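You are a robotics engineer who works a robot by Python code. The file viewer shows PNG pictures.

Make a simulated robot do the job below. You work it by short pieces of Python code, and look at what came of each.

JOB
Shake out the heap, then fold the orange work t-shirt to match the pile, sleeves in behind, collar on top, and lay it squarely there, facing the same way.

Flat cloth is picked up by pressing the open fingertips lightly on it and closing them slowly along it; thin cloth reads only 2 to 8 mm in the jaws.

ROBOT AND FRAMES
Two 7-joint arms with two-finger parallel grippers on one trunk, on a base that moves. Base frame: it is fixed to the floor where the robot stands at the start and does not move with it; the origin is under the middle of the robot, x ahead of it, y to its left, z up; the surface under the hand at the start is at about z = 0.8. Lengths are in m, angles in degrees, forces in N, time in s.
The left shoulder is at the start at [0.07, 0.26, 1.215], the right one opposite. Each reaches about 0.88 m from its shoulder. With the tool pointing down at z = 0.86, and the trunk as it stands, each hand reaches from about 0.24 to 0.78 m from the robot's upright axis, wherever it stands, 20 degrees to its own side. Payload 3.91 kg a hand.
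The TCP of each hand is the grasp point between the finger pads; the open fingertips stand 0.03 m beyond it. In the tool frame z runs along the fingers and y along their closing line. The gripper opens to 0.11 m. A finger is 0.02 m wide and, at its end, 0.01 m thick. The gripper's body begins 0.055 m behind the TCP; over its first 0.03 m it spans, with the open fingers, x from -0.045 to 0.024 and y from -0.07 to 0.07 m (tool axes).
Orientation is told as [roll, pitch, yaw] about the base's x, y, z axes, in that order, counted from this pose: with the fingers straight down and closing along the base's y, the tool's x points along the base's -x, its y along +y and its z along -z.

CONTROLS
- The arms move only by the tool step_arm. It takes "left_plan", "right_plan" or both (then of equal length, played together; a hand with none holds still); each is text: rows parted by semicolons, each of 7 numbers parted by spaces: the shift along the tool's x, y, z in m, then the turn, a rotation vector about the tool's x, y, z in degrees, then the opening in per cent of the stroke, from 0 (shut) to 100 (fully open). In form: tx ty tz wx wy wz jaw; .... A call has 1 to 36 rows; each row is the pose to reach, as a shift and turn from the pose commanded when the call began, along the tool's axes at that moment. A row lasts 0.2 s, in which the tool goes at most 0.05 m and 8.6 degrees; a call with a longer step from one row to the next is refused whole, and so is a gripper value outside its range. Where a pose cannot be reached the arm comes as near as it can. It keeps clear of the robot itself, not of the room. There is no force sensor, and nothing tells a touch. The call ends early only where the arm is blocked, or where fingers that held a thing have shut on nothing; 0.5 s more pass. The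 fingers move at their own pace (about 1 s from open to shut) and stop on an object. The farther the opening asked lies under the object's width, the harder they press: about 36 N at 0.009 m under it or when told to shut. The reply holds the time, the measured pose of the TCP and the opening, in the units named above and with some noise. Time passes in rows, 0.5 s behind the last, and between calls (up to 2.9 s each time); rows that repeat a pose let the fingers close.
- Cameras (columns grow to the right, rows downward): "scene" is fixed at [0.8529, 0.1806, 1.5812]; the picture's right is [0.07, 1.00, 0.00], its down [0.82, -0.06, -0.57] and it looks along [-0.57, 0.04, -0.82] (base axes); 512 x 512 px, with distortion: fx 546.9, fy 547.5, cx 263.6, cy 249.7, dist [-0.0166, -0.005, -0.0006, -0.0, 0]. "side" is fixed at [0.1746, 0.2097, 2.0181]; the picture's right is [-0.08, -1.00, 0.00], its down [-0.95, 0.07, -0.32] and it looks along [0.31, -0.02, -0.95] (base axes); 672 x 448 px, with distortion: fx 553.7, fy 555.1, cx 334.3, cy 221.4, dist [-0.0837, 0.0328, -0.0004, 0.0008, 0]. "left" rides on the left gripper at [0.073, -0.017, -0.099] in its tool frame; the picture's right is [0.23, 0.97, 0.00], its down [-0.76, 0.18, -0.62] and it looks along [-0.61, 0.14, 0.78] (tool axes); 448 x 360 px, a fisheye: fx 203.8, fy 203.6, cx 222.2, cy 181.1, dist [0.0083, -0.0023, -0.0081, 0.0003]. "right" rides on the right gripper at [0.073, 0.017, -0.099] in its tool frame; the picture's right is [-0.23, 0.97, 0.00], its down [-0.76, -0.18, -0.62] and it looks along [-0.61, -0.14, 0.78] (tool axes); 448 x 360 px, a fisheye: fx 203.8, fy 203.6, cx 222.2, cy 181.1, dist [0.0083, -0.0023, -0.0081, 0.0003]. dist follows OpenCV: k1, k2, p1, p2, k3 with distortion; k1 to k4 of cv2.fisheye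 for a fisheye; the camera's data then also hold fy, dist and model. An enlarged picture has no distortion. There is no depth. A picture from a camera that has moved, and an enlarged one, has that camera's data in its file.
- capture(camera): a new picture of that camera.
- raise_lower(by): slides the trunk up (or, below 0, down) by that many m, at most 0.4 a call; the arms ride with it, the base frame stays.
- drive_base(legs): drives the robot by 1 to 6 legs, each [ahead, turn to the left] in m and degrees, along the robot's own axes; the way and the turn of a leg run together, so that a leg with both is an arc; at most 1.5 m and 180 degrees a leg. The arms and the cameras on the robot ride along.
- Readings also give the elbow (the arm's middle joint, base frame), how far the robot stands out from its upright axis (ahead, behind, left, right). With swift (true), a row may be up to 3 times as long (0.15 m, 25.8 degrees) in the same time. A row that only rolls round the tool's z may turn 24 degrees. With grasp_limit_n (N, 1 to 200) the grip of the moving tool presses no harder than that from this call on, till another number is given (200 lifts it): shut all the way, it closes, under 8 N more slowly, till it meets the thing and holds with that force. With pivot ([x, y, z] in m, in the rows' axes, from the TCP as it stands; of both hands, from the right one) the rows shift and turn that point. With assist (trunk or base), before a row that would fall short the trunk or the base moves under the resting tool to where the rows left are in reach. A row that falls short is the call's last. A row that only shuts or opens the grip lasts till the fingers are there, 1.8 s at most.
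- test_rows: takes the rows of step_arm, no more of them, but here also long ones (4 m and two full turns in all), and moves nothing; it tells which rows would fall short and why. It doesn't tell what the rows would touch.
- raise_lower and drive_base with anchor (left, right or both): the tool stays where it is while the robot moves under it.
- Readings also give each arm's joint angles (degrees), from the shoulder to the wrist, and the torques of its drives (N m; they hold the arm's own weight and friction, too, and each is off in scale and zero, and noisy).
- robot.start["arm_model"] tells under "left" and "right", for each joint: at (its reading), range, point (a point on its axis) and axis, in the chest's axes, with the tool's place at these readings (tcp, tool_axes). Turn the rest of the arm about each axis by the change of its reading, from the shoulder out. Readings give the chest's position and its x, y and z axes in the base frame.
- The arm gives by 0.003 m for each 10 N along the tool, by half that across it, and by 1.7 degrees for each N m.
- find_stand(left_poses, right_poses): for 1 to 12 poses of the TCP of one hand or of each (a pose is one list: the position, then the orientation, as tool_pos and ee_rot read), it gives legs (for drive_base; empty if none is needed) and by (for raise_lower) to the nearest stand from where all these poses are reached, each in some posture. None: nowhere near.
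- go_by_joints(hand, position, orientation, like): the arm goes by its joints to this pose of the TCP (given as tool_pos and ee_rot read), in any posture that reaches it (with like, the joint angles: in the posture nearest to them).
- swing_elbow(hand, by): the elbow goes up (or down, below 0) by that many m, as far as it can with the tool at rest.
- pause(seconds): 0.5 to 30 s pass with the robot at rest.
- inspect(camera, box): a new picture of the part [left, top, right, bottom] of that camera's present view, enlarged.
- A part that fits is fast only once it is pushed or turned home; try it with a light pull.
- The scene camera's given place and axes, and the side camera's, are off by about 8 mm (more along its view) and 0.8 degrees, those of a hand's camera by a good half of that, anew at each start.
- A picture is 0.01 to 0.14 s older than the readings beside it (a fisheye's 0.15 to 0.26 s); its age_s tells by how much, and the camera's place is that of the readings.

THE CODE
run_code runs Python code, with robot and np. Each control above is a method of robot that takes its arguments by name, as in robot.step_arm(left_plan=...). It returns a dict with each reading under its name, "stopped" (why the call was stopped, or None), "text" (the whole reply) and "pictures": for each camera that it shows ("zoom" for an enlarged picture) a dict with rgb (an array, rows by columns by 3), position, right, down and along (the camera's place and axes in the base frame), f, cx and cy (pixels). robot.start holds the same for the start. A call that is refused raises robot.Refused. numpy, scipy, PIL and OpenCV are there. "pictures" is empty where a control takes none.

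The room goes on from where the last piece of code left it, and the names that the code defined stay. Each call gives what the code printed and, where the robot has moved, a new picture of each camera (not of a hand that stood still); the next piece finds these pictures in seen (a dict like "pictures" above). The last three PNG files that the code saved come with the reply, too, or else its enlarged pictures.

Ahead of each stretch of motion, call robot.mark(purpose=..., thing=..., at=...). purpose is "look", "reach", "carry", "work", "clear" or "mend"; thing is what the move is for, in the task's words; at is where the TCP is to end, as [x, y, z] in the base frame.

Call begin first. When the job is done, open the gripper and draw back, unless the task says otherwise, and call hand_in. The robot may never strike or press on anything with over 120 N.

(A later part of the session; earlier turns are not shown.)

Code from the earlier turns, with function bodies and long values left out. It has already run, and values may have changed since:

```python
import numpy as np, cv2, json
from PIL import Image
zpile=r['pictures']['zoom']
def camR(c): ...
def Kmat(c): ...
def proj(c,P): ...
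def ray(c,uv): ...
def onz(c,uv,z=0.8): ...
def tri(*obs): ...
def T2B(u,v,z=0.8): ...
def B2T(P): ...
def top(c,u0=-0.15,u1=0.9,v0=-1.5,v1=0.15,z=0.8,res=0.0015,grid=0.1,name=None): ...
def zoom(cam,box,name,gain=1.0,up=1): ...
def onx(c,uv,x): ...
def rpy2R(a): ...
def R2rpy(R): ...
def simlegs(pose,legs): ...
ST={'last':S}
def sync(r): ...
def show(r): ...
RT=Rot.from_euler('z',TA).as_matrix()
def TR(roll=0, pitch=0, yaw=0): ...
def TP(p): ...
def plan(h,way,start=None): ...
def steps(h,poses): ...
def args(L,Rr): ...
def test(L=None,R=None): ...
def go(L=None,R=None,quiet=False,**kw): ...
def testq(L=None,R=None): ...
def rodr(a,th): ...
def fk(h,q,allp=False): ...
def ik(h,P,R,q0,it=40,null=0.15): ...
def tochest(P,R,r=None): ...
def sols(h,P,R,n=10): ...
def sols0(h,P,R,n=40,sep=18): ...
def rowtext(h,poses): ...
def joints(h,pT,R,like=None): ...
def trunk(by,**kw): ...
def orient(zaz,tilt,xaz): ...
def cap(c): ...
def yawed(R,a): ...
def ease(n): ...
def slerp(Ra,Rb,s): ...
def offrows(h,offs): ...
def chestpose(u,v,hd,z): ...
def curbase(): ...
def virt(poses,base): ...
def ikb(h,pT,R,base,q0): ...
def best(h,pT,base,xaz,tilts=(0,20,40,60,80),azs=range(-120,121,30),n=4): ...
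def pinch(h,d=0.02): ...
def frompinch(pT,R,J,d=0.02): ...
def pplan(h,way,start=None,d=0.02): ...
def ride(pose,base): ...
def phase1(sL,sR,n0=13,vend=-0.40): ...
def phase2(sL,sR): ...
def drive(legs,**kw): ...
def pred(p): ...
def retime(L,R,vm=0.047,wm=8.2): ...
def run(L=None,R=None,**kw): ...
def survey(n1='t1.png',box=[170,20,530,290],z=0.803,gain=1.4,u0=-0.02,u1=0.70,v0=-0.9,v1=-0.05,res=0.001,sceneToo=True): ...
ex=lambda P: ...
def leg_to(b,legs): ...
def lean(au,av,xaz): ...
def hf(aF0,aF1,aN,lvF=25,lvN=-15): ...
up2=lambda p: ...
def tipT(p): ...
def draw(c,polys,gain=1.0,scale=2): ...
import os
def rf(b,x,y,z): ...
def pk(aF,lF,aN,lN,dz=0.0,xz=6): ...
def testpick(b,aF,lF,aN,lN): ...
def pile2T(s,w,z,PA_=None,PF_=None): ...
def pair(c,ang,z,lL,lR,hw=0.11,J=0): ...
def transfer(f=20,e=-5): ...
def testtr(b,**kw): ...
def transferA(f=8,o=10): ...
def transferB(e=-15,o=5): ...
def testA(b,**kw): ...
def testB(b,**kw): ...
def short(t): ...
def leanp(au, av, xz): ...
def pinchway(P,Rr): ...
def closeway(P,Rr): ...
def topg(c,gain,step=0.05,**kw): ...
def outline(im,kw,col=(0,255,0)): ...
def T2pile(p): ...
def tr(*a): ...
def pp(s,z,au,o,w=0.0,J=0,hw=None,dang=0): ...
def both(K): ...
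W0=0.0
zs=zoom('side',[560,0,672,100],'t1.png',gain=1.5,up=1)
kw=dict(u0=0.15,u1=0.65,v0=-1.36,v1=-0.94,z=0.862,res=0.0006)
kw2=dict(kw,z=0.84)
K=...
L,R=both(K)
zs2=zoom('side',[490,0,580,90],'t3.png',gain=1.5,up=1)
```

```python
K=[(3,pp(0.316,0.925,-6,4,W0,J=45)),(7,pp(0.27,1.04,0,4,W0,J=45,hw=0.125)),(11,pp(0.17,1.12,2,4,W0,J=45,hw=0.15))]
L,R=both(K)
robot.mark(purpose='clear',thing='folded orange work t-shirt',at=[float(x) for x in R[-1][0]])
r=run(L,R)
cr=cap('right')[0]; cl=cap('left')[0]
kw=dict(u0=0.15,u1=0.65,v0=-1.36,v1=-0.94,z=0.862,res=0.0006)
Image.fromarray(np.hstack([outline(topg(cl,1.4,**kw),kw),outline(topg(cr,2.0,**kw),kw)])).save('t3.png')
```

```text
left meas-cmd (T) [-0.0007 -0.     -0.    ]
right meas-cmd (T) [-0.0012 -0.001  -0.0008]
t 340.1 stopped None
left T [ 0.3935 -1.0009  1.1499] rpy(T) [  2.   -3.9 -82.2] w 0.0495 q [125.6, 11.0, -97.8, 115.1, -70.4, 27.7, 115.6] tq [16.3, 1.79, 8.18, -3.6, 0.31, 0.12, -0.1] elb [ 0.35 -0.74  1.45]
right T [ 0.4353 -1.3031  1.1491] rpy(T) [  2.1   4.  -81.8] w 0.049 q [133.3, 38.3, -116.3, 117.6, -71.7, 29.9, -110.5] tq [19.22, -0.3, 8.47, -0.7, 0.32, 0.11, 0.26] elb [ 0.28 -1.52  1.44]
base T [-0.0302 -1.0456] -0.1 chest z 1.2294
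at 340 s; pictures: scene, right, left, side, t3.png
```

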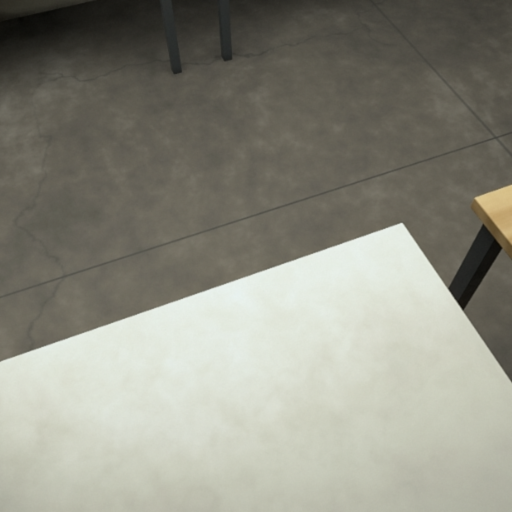

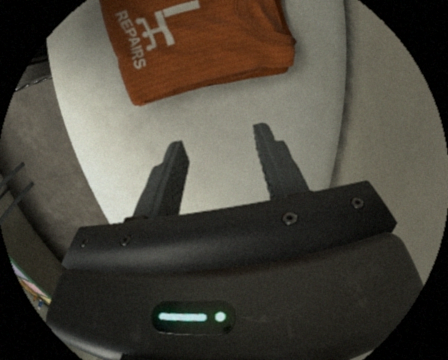

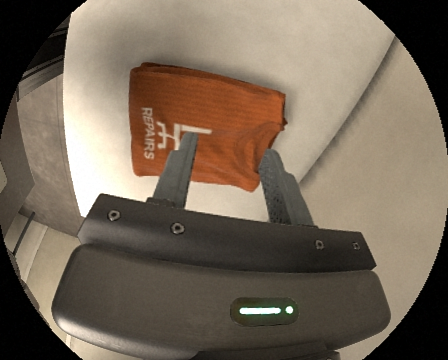

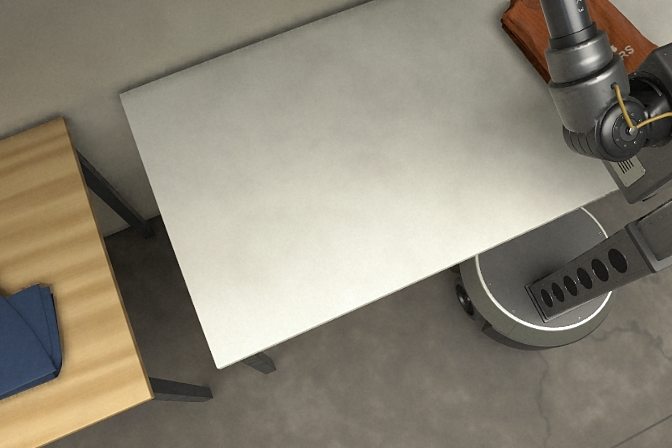

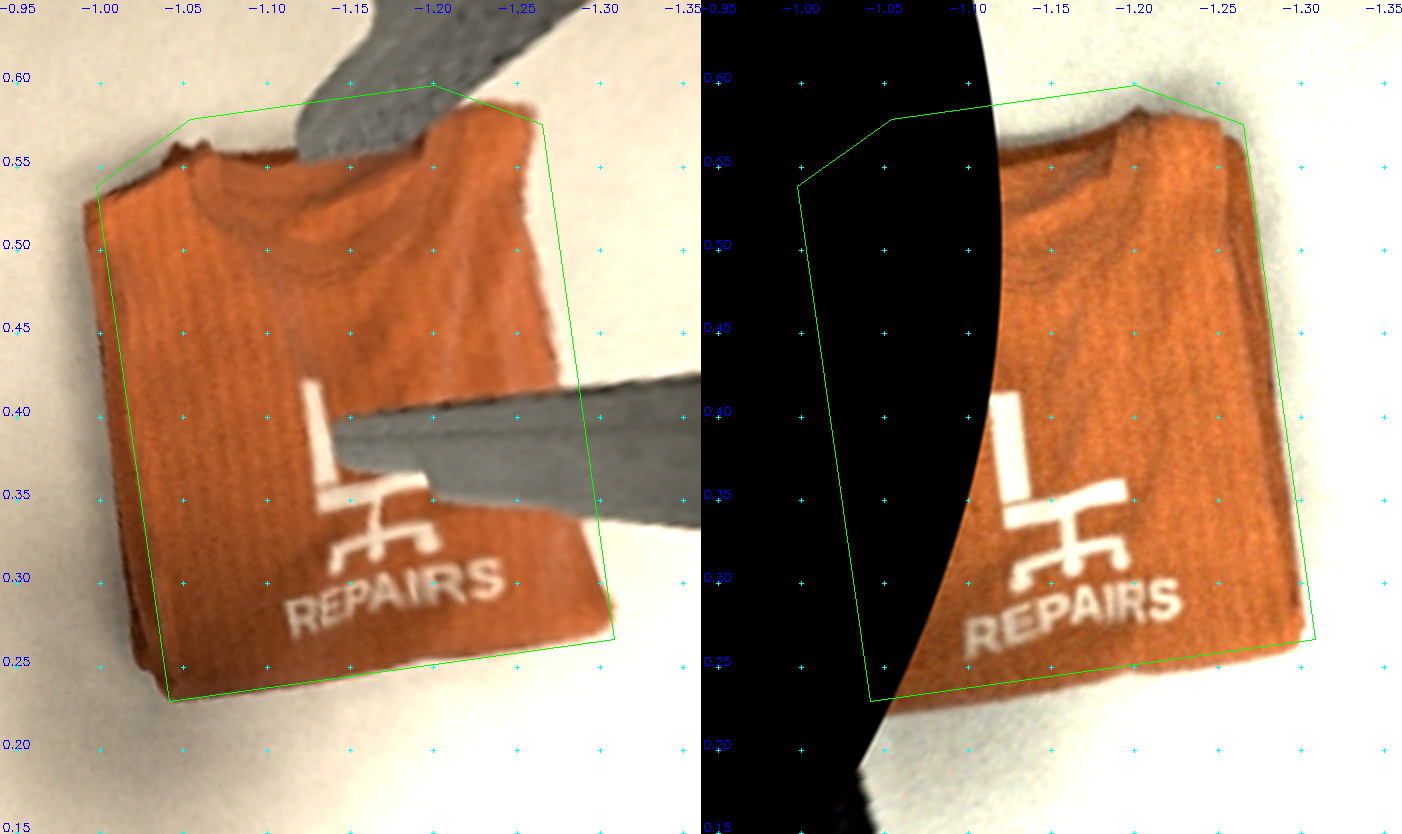

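```python
zl=zoom('left',[115,40,305,210],'t1.png',gain=1.3,up=2)
zr=zoom('right',[90,0,310,130],'t2.png',gain=1.9,up=2)
zs2=zoom('side',[490,0,580,90],'tmp.png'); os.remove('tmp.png')
kw=dict(u0=0.3,u1=0.62,v0=-1.12,v1=-0.92,z=0.81,res=0.0005)
Image.fromarray(np.hstack([topg(zpile,1.5,**kw),topg(zs2,1.5,**kw)])).save('t3.png')
```

```text
at 340 s; pictures: t1.png, t2.png, t3.png
```

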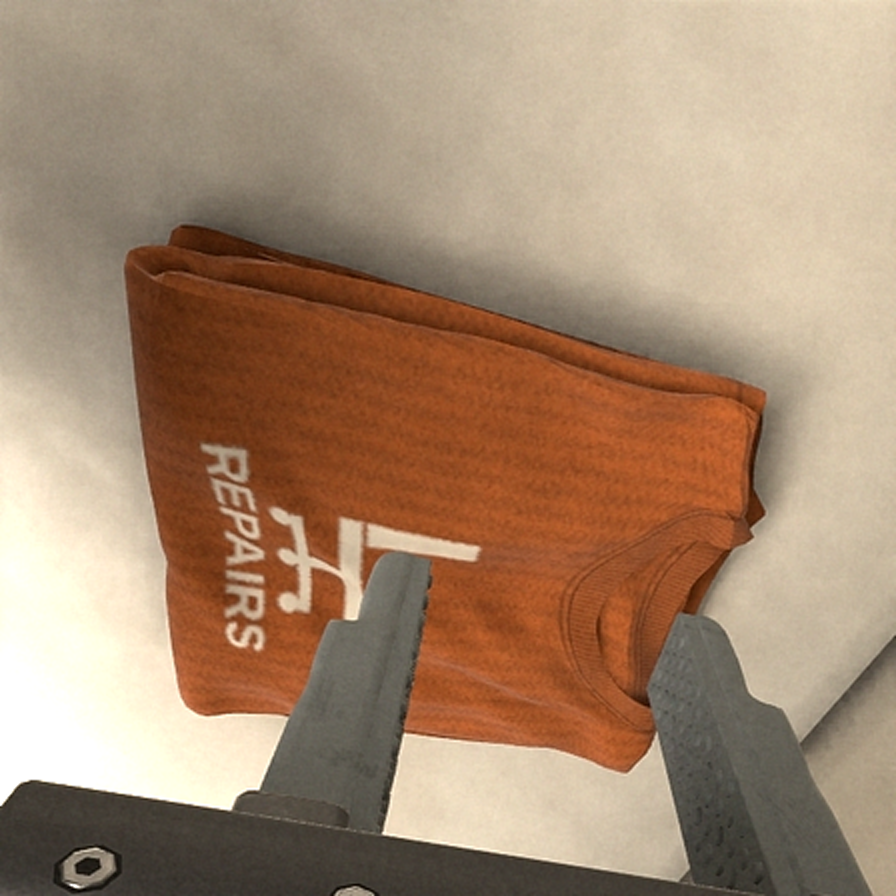

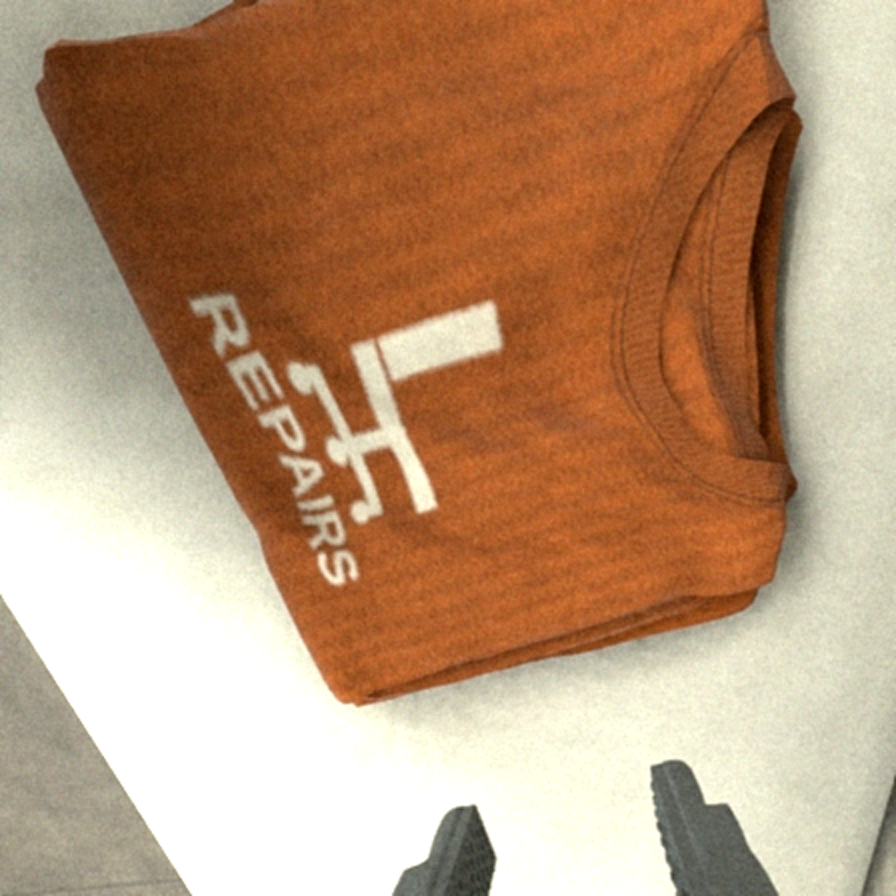

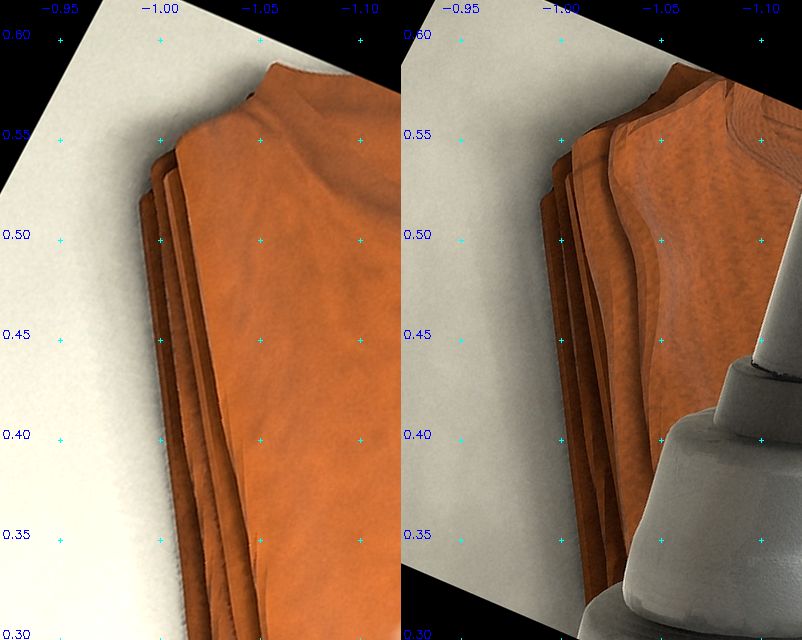

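Request:
hand_in()

```text
Handed in.
```

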